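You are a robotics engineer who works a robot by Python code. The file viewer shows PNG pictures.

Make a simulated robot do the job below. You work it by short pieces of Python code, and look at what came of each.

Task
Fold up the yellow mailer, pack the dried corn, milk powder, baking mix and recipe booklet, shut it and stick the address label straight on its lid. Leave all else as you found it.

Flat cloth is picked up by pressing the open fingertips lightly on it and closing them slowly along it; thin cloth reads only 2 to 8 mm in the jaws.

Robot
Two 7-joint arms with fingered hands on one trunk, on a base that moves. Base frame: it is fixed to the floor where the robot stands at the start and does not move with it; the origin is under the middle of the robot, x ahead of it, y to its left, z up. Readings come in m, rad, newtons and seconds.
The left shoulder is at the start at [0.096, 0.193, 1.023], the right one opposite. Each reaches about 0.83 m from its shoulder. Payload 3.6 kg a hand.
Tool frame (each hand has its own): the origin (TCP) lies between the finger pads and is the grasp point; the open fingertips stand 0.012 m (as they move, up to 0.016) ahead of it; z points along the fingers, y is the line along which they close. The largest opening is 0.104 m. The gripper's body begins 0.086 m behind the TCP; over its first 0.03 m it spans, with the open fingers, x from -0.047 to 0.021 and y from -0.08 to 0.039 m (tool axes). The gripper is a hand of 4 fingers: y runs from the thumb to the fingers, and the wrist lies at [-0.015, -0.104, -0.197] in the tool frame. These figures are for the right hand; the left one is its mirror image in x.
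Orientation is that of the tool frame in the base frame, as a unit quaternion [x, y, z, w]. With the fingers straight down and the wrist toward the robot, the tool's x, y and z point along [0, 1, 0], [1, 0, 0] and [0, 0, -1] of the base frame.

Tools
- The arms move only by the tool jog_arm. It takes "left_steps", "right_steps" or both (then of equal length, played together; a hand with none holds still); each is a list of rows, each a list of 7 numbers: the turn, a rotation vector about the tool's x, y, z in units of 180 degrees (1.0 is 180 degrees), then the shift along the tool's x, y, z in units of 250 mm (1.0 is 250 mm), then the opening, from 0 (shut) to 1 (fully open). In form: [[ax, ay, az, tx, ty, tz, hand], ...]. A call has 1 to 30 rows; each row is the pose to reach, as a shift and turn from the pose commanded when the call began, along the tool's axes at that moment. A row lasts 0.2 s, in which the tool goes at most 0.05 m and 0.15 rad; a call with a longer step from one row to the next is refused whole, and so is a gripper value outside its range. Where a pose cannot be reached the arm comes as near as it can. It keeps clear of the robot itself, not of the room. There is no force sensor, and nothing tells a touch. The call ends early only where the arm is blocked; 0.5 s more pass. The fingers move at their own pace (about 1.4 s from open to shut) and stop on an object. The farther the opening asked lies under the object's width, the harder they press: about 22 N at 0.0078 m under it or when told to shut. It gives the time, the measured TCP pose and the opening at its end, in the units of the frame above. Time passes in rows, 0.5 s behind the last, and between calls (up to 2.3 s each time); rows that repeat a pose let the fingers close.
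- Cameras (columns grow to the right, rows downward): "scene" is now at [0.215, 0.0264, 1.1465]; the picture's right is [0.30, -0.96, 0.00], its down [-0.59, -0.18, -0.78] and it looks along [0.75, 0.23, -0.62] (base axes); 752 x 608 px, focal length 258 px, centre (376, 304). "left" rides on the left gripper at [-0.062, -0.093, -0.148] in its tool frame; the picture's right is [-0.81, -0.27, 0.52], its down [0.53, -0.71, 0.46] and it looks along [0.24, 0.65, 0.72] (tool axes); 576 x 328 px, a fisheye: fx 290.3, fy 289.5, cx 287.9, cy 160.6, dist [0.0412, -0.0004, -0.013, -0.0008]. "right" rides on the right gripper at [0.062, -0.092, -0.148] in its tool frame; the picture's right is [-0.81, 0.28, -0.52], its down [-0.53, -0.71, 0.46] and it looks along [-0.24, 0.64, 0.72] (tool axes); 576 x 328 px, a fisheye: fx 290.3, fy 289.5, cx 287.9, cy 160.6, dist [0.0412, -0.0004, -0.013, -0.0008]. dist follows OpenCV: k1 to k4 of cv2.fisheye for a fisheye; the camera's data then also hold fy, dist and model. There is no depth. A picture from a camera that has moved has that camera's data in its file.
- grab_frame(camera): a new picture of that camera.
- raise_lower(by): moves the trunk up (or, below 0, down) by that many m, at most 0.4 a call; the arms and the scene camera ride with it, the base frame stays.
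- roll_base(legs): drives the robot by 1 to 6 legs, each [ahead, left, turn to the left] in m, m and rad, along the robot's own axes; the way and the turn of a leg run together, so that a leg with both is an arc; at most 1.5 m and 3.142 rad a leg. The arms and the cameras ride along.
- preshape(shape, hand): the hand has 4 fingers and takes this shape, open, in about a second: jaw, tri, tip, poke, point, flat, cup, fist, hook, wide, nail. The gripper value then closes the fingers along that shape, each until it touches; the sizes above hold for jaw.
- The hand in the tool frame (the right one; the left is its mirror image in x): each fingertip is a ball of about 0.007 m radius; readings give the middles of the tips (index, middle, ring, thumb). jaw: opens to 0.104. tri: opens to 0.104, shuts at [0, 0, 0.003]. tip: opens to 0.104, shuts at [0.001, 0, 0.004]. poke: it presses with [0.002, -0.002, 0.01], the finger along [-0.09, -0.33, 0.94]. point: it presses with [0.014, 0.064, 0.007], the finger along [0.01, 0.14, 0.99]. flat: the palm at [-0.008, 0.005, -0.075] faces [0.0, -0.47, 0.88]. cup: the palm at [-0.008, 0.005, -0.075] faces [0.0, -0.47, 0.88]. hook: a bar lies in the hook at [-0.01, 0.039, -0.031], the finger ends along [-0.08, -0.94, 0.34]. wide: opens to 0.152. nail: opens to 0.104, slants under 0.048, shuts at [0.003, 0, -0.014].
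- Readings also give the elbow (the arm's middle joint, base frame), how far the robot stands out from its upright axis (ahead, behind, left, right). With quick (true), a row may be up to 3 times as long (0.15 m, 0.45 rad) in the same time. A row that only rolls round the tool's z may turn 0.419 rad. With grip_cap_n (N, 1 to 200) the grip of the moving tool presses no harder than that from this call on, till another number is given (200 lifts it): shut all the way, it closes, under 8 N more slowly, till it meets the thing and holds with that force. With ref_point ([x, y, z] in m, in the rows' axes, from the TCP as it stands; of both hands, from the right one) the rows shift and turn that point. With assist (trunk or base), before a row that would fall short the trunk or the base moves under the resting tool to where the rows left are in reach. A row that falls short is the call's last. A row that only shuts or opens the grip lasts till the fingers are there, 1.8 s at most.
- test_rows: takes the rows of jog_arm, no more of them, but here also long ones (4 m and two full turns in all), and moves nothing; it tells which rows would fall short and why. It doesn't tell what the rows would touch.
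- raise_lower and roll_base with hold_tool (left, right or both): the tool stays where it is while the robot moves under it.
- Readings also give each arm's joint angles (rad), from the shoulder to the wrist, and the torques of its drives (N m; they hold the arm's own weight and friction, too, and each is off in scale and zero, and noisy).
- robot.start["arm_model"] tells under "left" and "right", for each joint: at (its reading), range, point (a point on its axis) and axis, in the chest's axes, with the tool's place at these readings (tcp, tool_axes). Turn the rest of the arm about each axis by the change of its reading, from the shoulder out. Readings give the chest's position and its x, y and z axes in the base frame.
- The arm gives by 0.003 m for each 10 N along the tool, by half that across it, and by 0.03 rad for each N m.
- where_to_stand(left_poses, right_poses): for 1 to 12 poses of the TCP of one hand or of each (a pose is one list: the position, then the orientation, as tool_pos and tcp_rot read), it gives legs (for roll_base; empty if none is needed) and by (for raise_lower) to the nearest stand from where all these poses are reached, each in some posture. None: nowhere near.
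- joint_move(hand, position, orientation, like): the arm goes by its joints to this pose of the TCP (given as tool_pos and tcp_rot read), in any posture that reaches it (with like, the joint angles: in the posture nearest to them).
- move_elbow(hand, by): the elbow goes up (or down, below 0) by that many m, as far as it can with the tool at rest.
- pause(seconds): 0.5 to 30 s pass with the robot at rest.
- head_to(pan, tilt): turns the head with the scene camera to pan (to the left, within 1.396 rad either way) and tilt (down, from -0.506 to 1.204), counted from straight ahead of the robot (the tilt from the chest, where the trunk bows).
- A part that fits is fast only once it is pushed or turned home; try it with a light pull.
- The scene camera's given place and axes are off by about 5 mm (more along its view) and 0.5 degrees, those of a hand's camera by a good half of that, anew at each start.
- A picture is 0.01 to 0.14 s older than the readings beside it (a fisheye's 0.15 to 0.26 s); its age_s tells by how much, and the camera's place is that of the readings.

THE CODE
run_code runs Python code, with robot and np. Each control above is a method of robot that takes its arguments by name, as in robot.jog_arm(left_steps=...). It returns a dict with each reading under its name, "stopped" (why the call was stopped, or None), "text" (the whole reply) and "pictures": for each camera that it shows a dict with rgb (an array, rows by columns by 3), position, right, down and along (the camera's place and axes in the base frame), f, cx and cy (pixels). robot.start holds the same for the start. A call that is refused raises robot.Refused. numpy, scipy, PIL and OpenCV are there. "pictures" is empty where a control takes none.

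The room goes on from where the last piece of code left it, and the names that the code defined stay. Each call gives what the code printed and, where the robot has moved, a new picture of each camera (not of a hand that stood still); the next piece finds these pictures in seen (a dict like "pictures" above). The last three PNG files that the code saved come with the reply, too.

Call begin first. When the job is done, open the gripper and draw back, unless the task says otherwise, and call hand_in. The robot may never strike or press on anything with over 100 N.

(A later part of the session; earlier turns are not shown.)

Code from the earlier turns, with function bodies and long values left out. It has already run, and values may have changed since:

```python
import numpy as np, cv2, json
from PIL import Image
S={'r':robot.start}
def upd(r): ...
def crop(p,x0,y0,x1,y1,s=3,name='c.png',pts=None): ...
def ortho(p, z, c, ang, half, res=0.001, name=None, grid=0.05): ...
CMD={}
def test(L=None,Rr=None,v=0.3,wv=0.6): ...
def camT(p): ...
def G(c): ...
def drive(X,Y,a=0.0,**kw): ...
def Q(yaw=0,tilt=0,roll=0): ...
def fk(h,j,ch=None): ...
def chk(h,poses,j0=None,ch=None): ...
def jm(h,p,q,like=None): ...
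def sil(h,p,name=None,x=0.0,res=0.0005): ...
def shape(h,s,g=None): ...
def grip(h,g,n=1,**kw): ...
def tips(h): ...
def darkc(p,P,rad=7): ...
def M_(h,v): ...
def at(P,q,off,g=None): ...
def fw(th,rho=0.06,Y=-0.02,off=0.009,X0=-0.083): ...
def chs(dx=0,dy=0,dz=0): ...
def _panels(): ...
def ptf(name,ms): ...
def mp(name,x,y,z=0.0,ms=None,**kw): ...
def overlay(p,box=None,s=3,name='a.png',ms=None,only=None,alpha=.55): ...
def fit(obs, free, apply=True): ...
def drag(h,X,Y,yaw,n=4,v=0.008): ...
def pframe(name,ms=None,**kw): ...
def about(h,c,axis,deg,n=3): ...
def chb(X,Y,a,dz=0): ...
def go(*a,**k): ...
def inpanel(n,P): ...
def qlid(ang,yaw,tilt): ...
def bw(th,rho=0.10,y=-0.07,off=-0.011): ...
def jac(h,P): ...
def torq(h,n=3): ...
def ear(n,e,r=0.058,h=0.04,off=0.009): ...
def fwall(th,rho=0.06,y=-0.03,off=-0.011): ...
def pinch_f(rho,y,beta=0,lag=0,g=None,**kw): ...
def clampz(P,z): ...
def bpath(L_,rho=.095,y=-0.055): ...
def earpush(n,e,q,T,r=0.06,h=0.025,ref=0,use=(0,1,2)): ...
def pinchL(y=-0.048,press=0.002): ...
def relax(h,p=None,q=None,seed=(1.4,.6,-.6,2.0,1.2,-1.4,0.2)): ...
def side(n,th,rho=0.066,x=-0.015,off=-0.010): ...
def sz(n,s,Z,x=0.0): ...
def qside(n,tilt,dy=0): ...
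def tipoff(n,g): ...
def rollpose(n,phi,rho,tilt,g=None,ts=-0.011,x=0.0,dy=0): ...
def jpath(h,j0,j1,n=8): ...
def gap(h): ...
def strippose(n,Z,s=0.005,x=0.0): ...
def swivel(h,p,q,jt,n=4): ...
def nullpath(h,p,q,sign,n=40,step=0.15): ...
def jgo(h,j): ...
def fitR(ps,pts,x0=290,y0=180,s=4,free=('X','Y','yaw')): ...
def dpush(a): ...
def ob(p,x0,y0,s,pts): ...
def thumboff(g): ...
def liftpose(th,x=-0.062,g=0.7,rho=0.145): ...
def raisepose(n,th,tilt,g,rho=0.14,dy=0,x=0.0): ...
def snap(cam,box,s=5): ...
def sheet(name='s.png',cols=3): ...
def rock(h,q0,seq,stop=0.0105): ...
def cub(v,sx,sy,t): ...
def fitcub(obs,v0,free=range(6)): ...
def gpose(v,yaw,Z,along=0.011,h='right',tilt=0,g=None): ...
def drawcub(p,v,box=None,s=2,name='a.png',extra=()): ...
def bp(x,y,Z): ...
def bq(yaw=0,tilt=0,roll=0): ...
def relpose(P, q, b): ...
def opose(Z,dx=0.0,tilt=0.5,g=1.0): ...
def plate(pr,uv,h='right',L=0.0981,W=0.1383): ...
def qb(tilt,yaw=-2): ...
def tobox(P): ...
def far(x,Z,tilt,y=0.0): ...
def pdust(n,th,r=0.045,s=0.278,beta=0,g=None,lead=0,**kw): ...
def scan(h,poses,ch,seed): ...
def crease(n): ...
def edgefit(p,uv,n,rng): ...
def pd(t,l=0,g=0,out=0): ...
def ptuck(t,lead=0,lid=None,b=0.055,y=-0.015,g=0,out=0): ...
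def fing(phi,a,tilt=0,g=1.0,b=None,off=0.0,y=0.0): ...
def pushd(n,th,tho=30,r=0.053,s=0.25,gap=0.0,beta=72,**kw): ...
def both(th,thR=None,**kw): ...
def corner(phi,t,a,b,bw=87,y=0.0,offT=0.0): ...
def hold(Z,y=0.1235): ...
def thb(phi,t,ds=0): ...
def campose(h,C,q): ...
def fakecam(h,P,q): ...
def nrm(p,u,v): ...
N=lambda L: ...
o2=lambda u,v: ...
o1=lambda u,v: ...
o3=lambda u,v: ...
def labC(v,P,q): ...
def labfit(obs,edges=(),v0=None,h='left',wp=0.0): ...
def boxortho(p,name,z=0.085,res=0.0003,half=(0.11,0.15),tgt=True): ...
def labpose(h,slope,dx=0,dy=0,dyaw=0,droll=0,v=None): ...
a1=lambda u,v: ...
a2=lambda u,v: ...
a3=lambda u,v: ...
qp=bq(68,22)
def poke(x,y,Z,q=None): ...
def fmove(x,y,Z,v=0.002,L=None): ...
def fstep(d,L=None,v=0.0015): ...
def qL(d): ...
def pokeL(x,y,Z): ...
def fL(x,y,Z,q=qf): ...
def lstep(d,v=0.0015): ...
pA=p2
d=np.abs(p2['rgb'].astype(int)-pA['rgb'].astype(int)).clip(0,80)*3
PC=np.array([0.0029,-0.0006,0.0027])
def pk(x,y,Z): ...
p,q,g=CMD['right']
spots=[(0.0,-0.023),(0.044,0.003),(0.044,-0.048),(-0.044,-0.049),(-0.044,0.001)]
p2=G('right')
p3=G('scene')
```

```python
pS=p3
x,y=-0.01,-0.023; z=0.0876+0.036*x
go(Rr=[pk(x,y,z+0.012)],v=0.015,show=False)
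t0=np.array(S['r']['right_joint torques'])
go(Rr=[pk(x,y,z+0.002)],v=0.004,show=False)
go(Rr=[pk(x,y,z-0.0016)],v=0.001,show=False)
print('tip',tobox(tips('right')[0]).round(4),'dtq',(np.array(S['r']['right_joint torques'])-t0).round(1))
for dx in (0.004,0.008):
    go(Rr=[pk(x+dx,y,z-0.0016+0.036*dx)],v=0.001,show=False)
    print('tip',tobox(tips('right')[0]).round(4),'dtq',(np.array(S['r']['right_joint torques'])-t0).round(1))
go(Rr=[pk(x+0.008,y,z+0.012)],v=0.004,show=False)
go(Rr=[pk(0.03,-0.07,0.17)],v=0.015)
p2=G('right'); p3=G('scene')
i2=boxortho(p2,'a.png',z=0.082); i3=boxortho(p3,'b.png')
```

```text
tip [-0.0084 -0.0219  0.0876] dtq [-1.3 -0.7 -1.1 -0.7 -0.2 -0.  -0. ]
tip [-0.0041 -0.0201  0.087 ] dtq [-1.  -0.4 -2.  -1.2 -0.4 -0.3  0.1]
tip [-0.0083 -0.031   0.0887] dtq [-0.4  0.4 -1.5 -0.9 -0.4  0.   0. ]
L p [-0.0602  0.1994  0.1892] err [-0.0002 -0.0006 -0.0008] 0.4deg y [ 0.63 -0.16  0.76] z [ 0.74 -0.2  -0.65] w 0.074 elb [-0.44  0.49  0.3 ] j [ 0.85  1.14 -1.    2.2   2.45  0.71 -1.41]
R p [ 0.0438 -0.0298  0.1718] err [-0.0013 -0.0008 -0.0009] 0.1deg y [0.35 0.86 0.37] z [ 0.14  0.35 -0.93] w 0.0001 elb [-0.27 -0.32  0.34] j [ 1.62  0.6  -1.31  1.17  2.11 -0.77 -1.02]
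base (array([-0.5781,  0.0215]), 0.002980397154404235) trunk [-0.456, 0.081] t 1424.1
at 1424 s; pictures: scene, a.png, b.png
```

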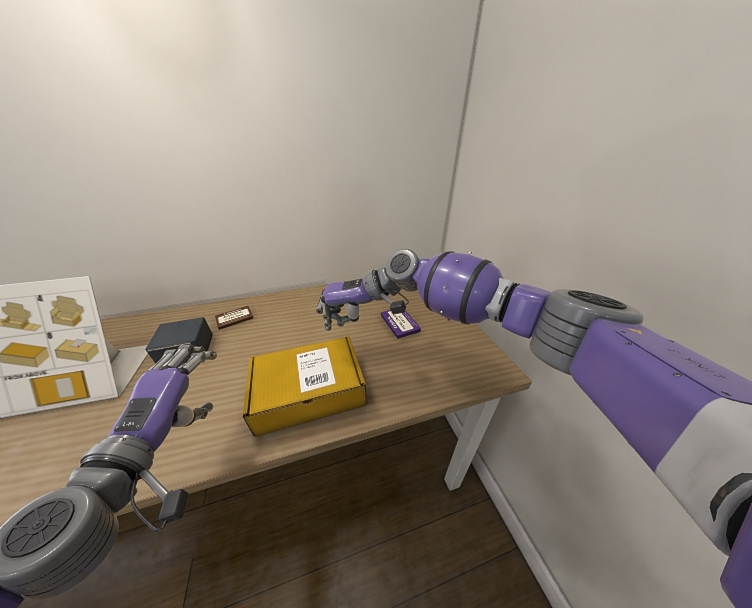

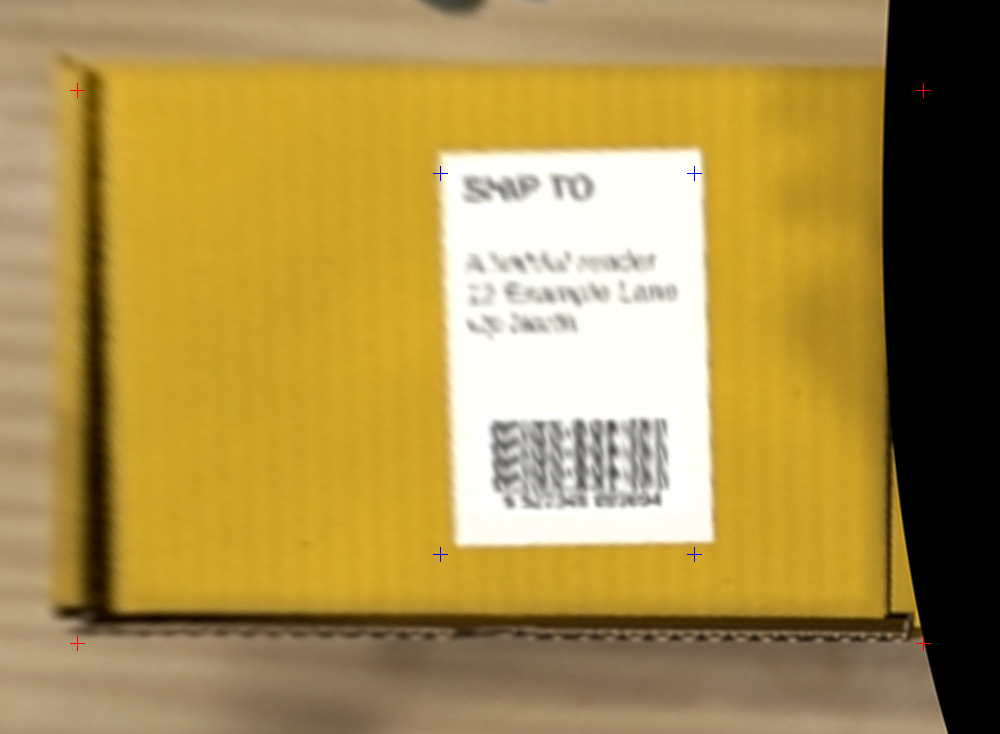

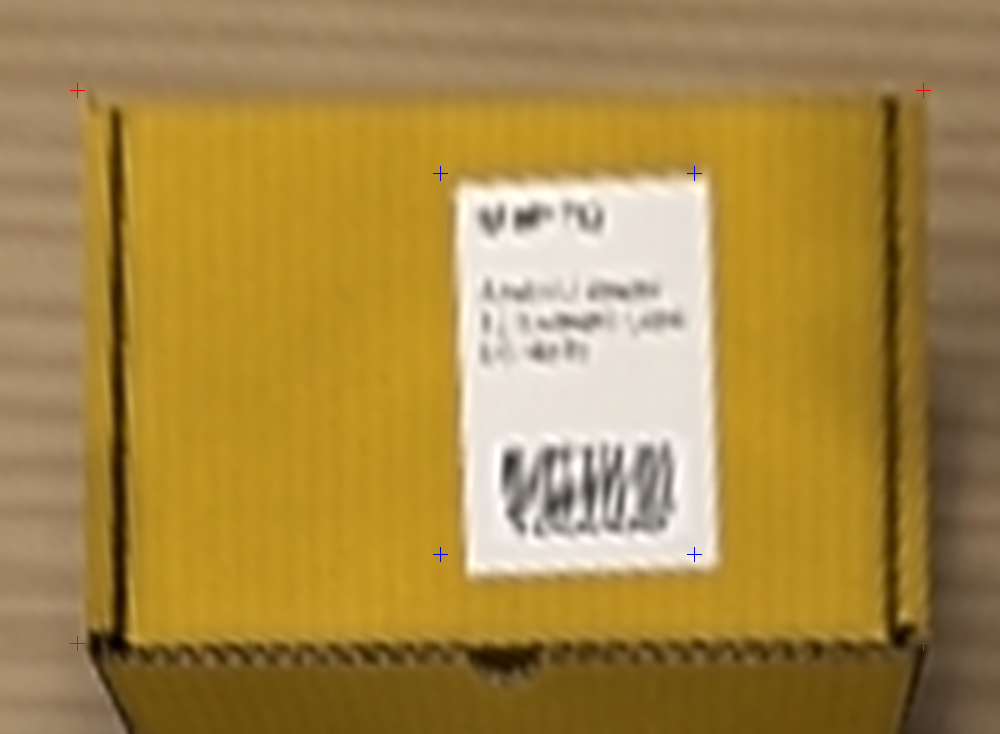

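```python
go(Rr=[((0.04,-0.03,0.25),Q(55,30),1.0)],L=[((-0.06,0.24,0.23),Q(-10,55),0.7)],v=0.02,wv=0.08)
shape('right','jaw'); grip('left',1.0)
drive(-0.85,0.2,0.0)
upd(robot.pause(seconds=30))
p3=G('scene'); p2=G('right'); p1=G('left')
crop(p3,0,200,500,420,2,'a.png')
crop(p3,310,270,430,360,8,'b.png')
print(S['r']['left_width'],S['r']['right_width'])
```

```text
L p [-0.0572  0.241   0.2292] err [ 0.0028  0.001  -0.0008] 0.3deg y [ 0.57 -0.1   0.82] z [ 0.81 -0.14 -0.58] w 0.074 elb [-0.46  0.51  0.32] j [ 0.81  1.24 -0.93  2.24  2.37  0.78 -1.3 ]
R p [ 0.0389 -0.0297  0.2513] err [-0.0011  0.0003  0.0013] 0.2deg y [0.5  0.71 0.5 ] z [ 0.29  0.41 -0.87] w 0.0001 elb [-0.29 -0.37  0.38] j [ 1.75  0.78 -1.44  1.54  1.9  -0.43 -0.52]
base (array([-0.5781,  0.0215]), 0.002980397154404235) trunk [-0.456, 0.081] t 1425.4
L p [-0.325   0.4175  0.228 ] err [0. 0. 0.] 0.0deg y [ 0.57 -0.1   0.82] z [ 0.81 -0.14 -0.58] w 0.0972 elb [-0.73  0.68  0.32] j [ 0.81  1.24 -0.93  2.24  2.37  0.78 -1.3 ]
R p [-0.2268  0.1491  0.2506] err [0. 0. 0.] 0.0deg y [0.5  0.71 0.5 ] z [ 0.29  0.41 -0.87] w 0.0977 elb [-0.55 -0.19  0.38] j [ 1.75  0.78 -1.44  1.54  1.9  -0.43 -0.52]
base (array([-0.8458,  0.1986]), 0.006980397154404239) trunk [-0.456, 0.08] t 1434.7
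0.0972 0.0977
at 1467 s; pictures: scene, right, left, a.png, b.png
```

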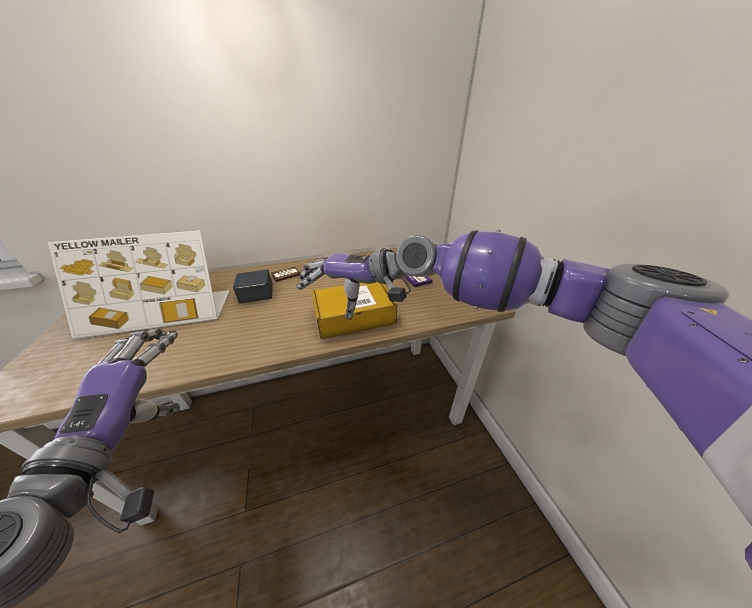

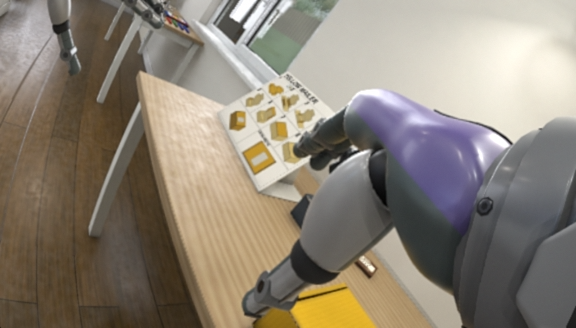

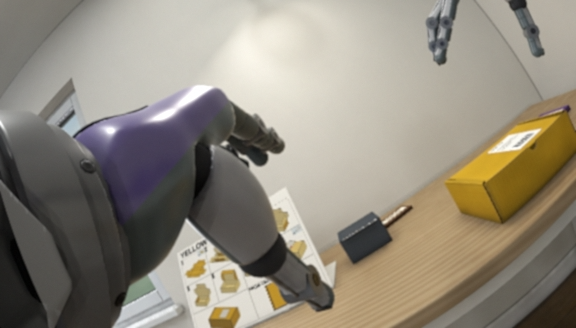

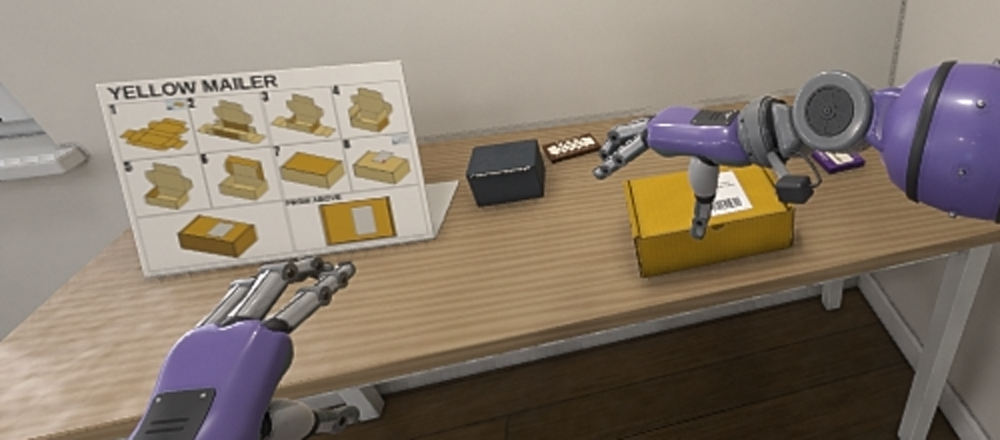

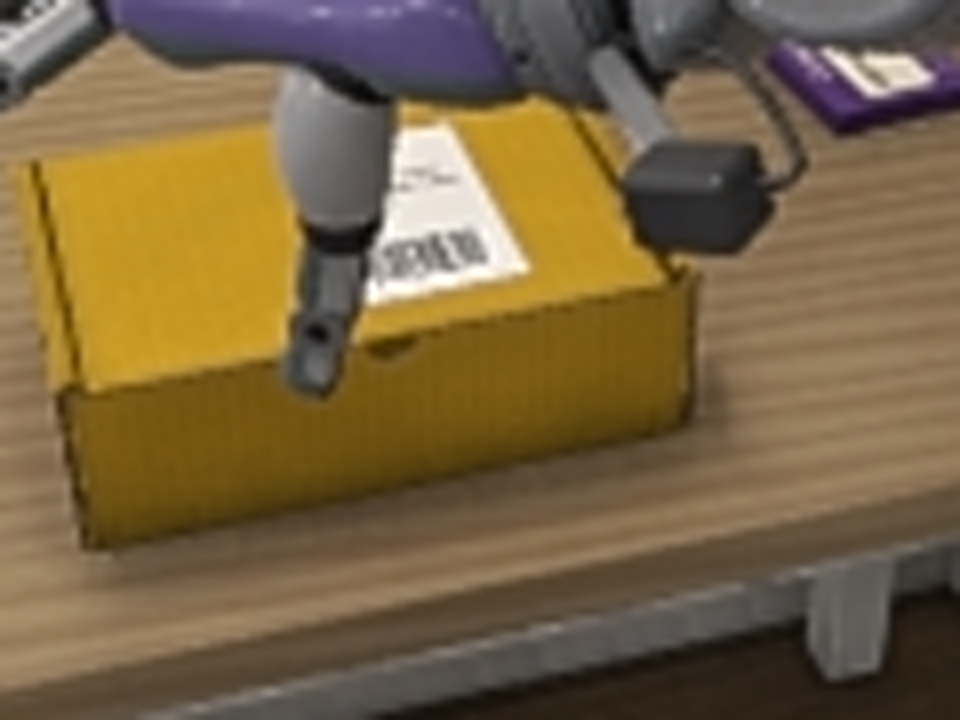

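```python
go(Rr=[((-0.28,0.0,0.16),Q(20,45),1.0)],v=0.025,wv=0.1)
p3=G('scene')
ps0=camT(robot.start['pictures']['scene']) if robot.start.get('pictures') else None
a=ortho(p3,0.0,(0.2,0.22),0.0,(0.36,0.75),0.0015,None,0.1)
if ps0 is not None:
    b=ortho(ps0,0.0,(0.2,0.22),0.0,(0.36,0.75),0.0015,None,0.1)
    Image.fromarray(np.vstack([b,a])).save('a.png')
else: Image.fromarray(a).save('a.png')
crop(p3,220,230,460,360,5,'b.png')
```

```text
L p [-0.3246  0.4176  0.2277] err [ 0.0003  0.0001 -0.0003] 0.0deg y [ 0.57 -0.1   0.82] z [ 0.81 -0.14 -0.58] w 0.0972 elb [-0.73  0.68  0.32] j [ 0.81  1.24 -0.93  2.24  2.37  0.77 -1.29]
R p [-0.2788 -0.0013  0.1602] err [ 0.0012 -0.0013  0.0002] 0.1deg y [0.66 0.24 0.71] z [ 0.66  0.24 -0.71] w 0.0977 elb [-0.73 -0.22  0.22] j [ 0.54  0.86 -0.41  1.94  0.1  -0.3   0.75]
base (array([-0.846 ,  0.1988]), 0.006980397154404239) trunk [-0.456, 0.08] t 1470.8
at 1472 s; pictures: scene, right, a.png, b.png
```

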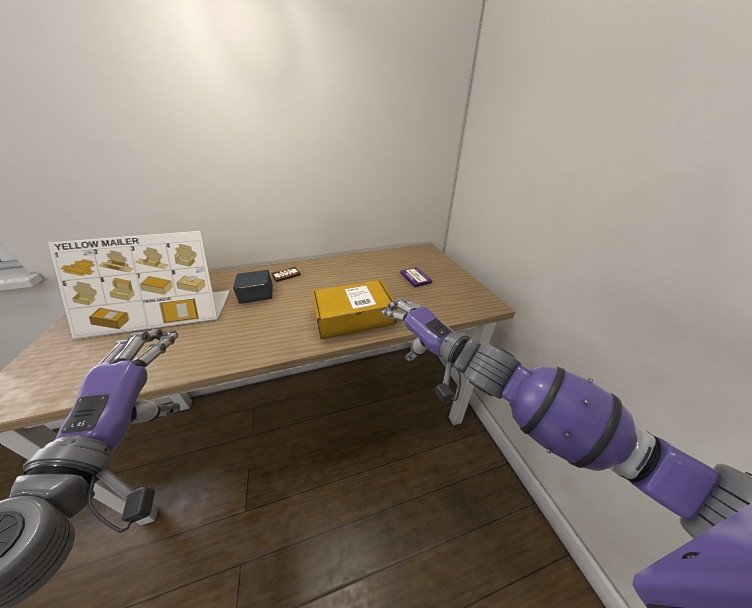

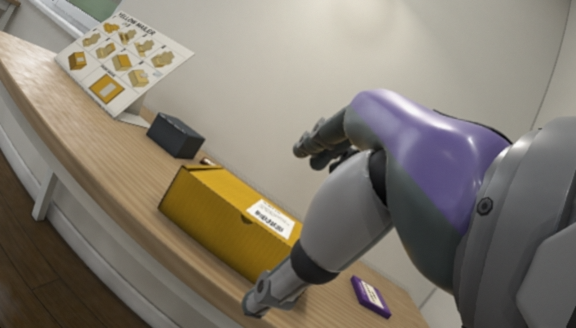

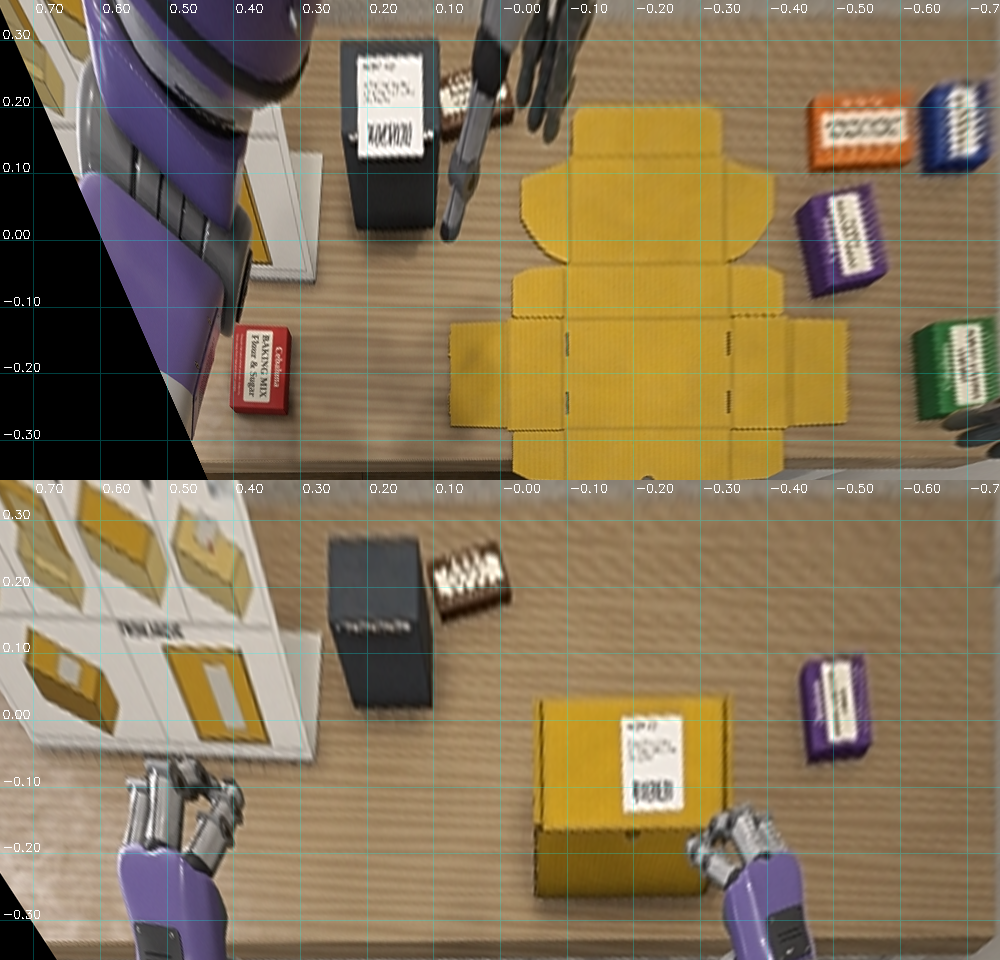

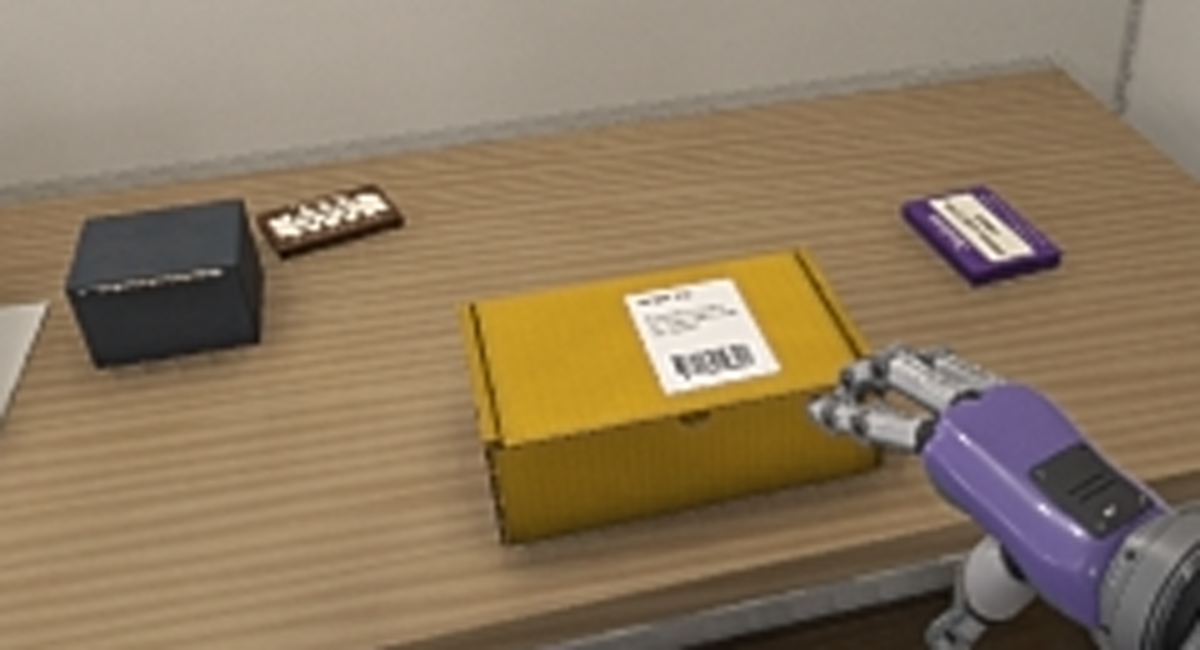

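Request:
hand_in()

```text
Handed in.
```

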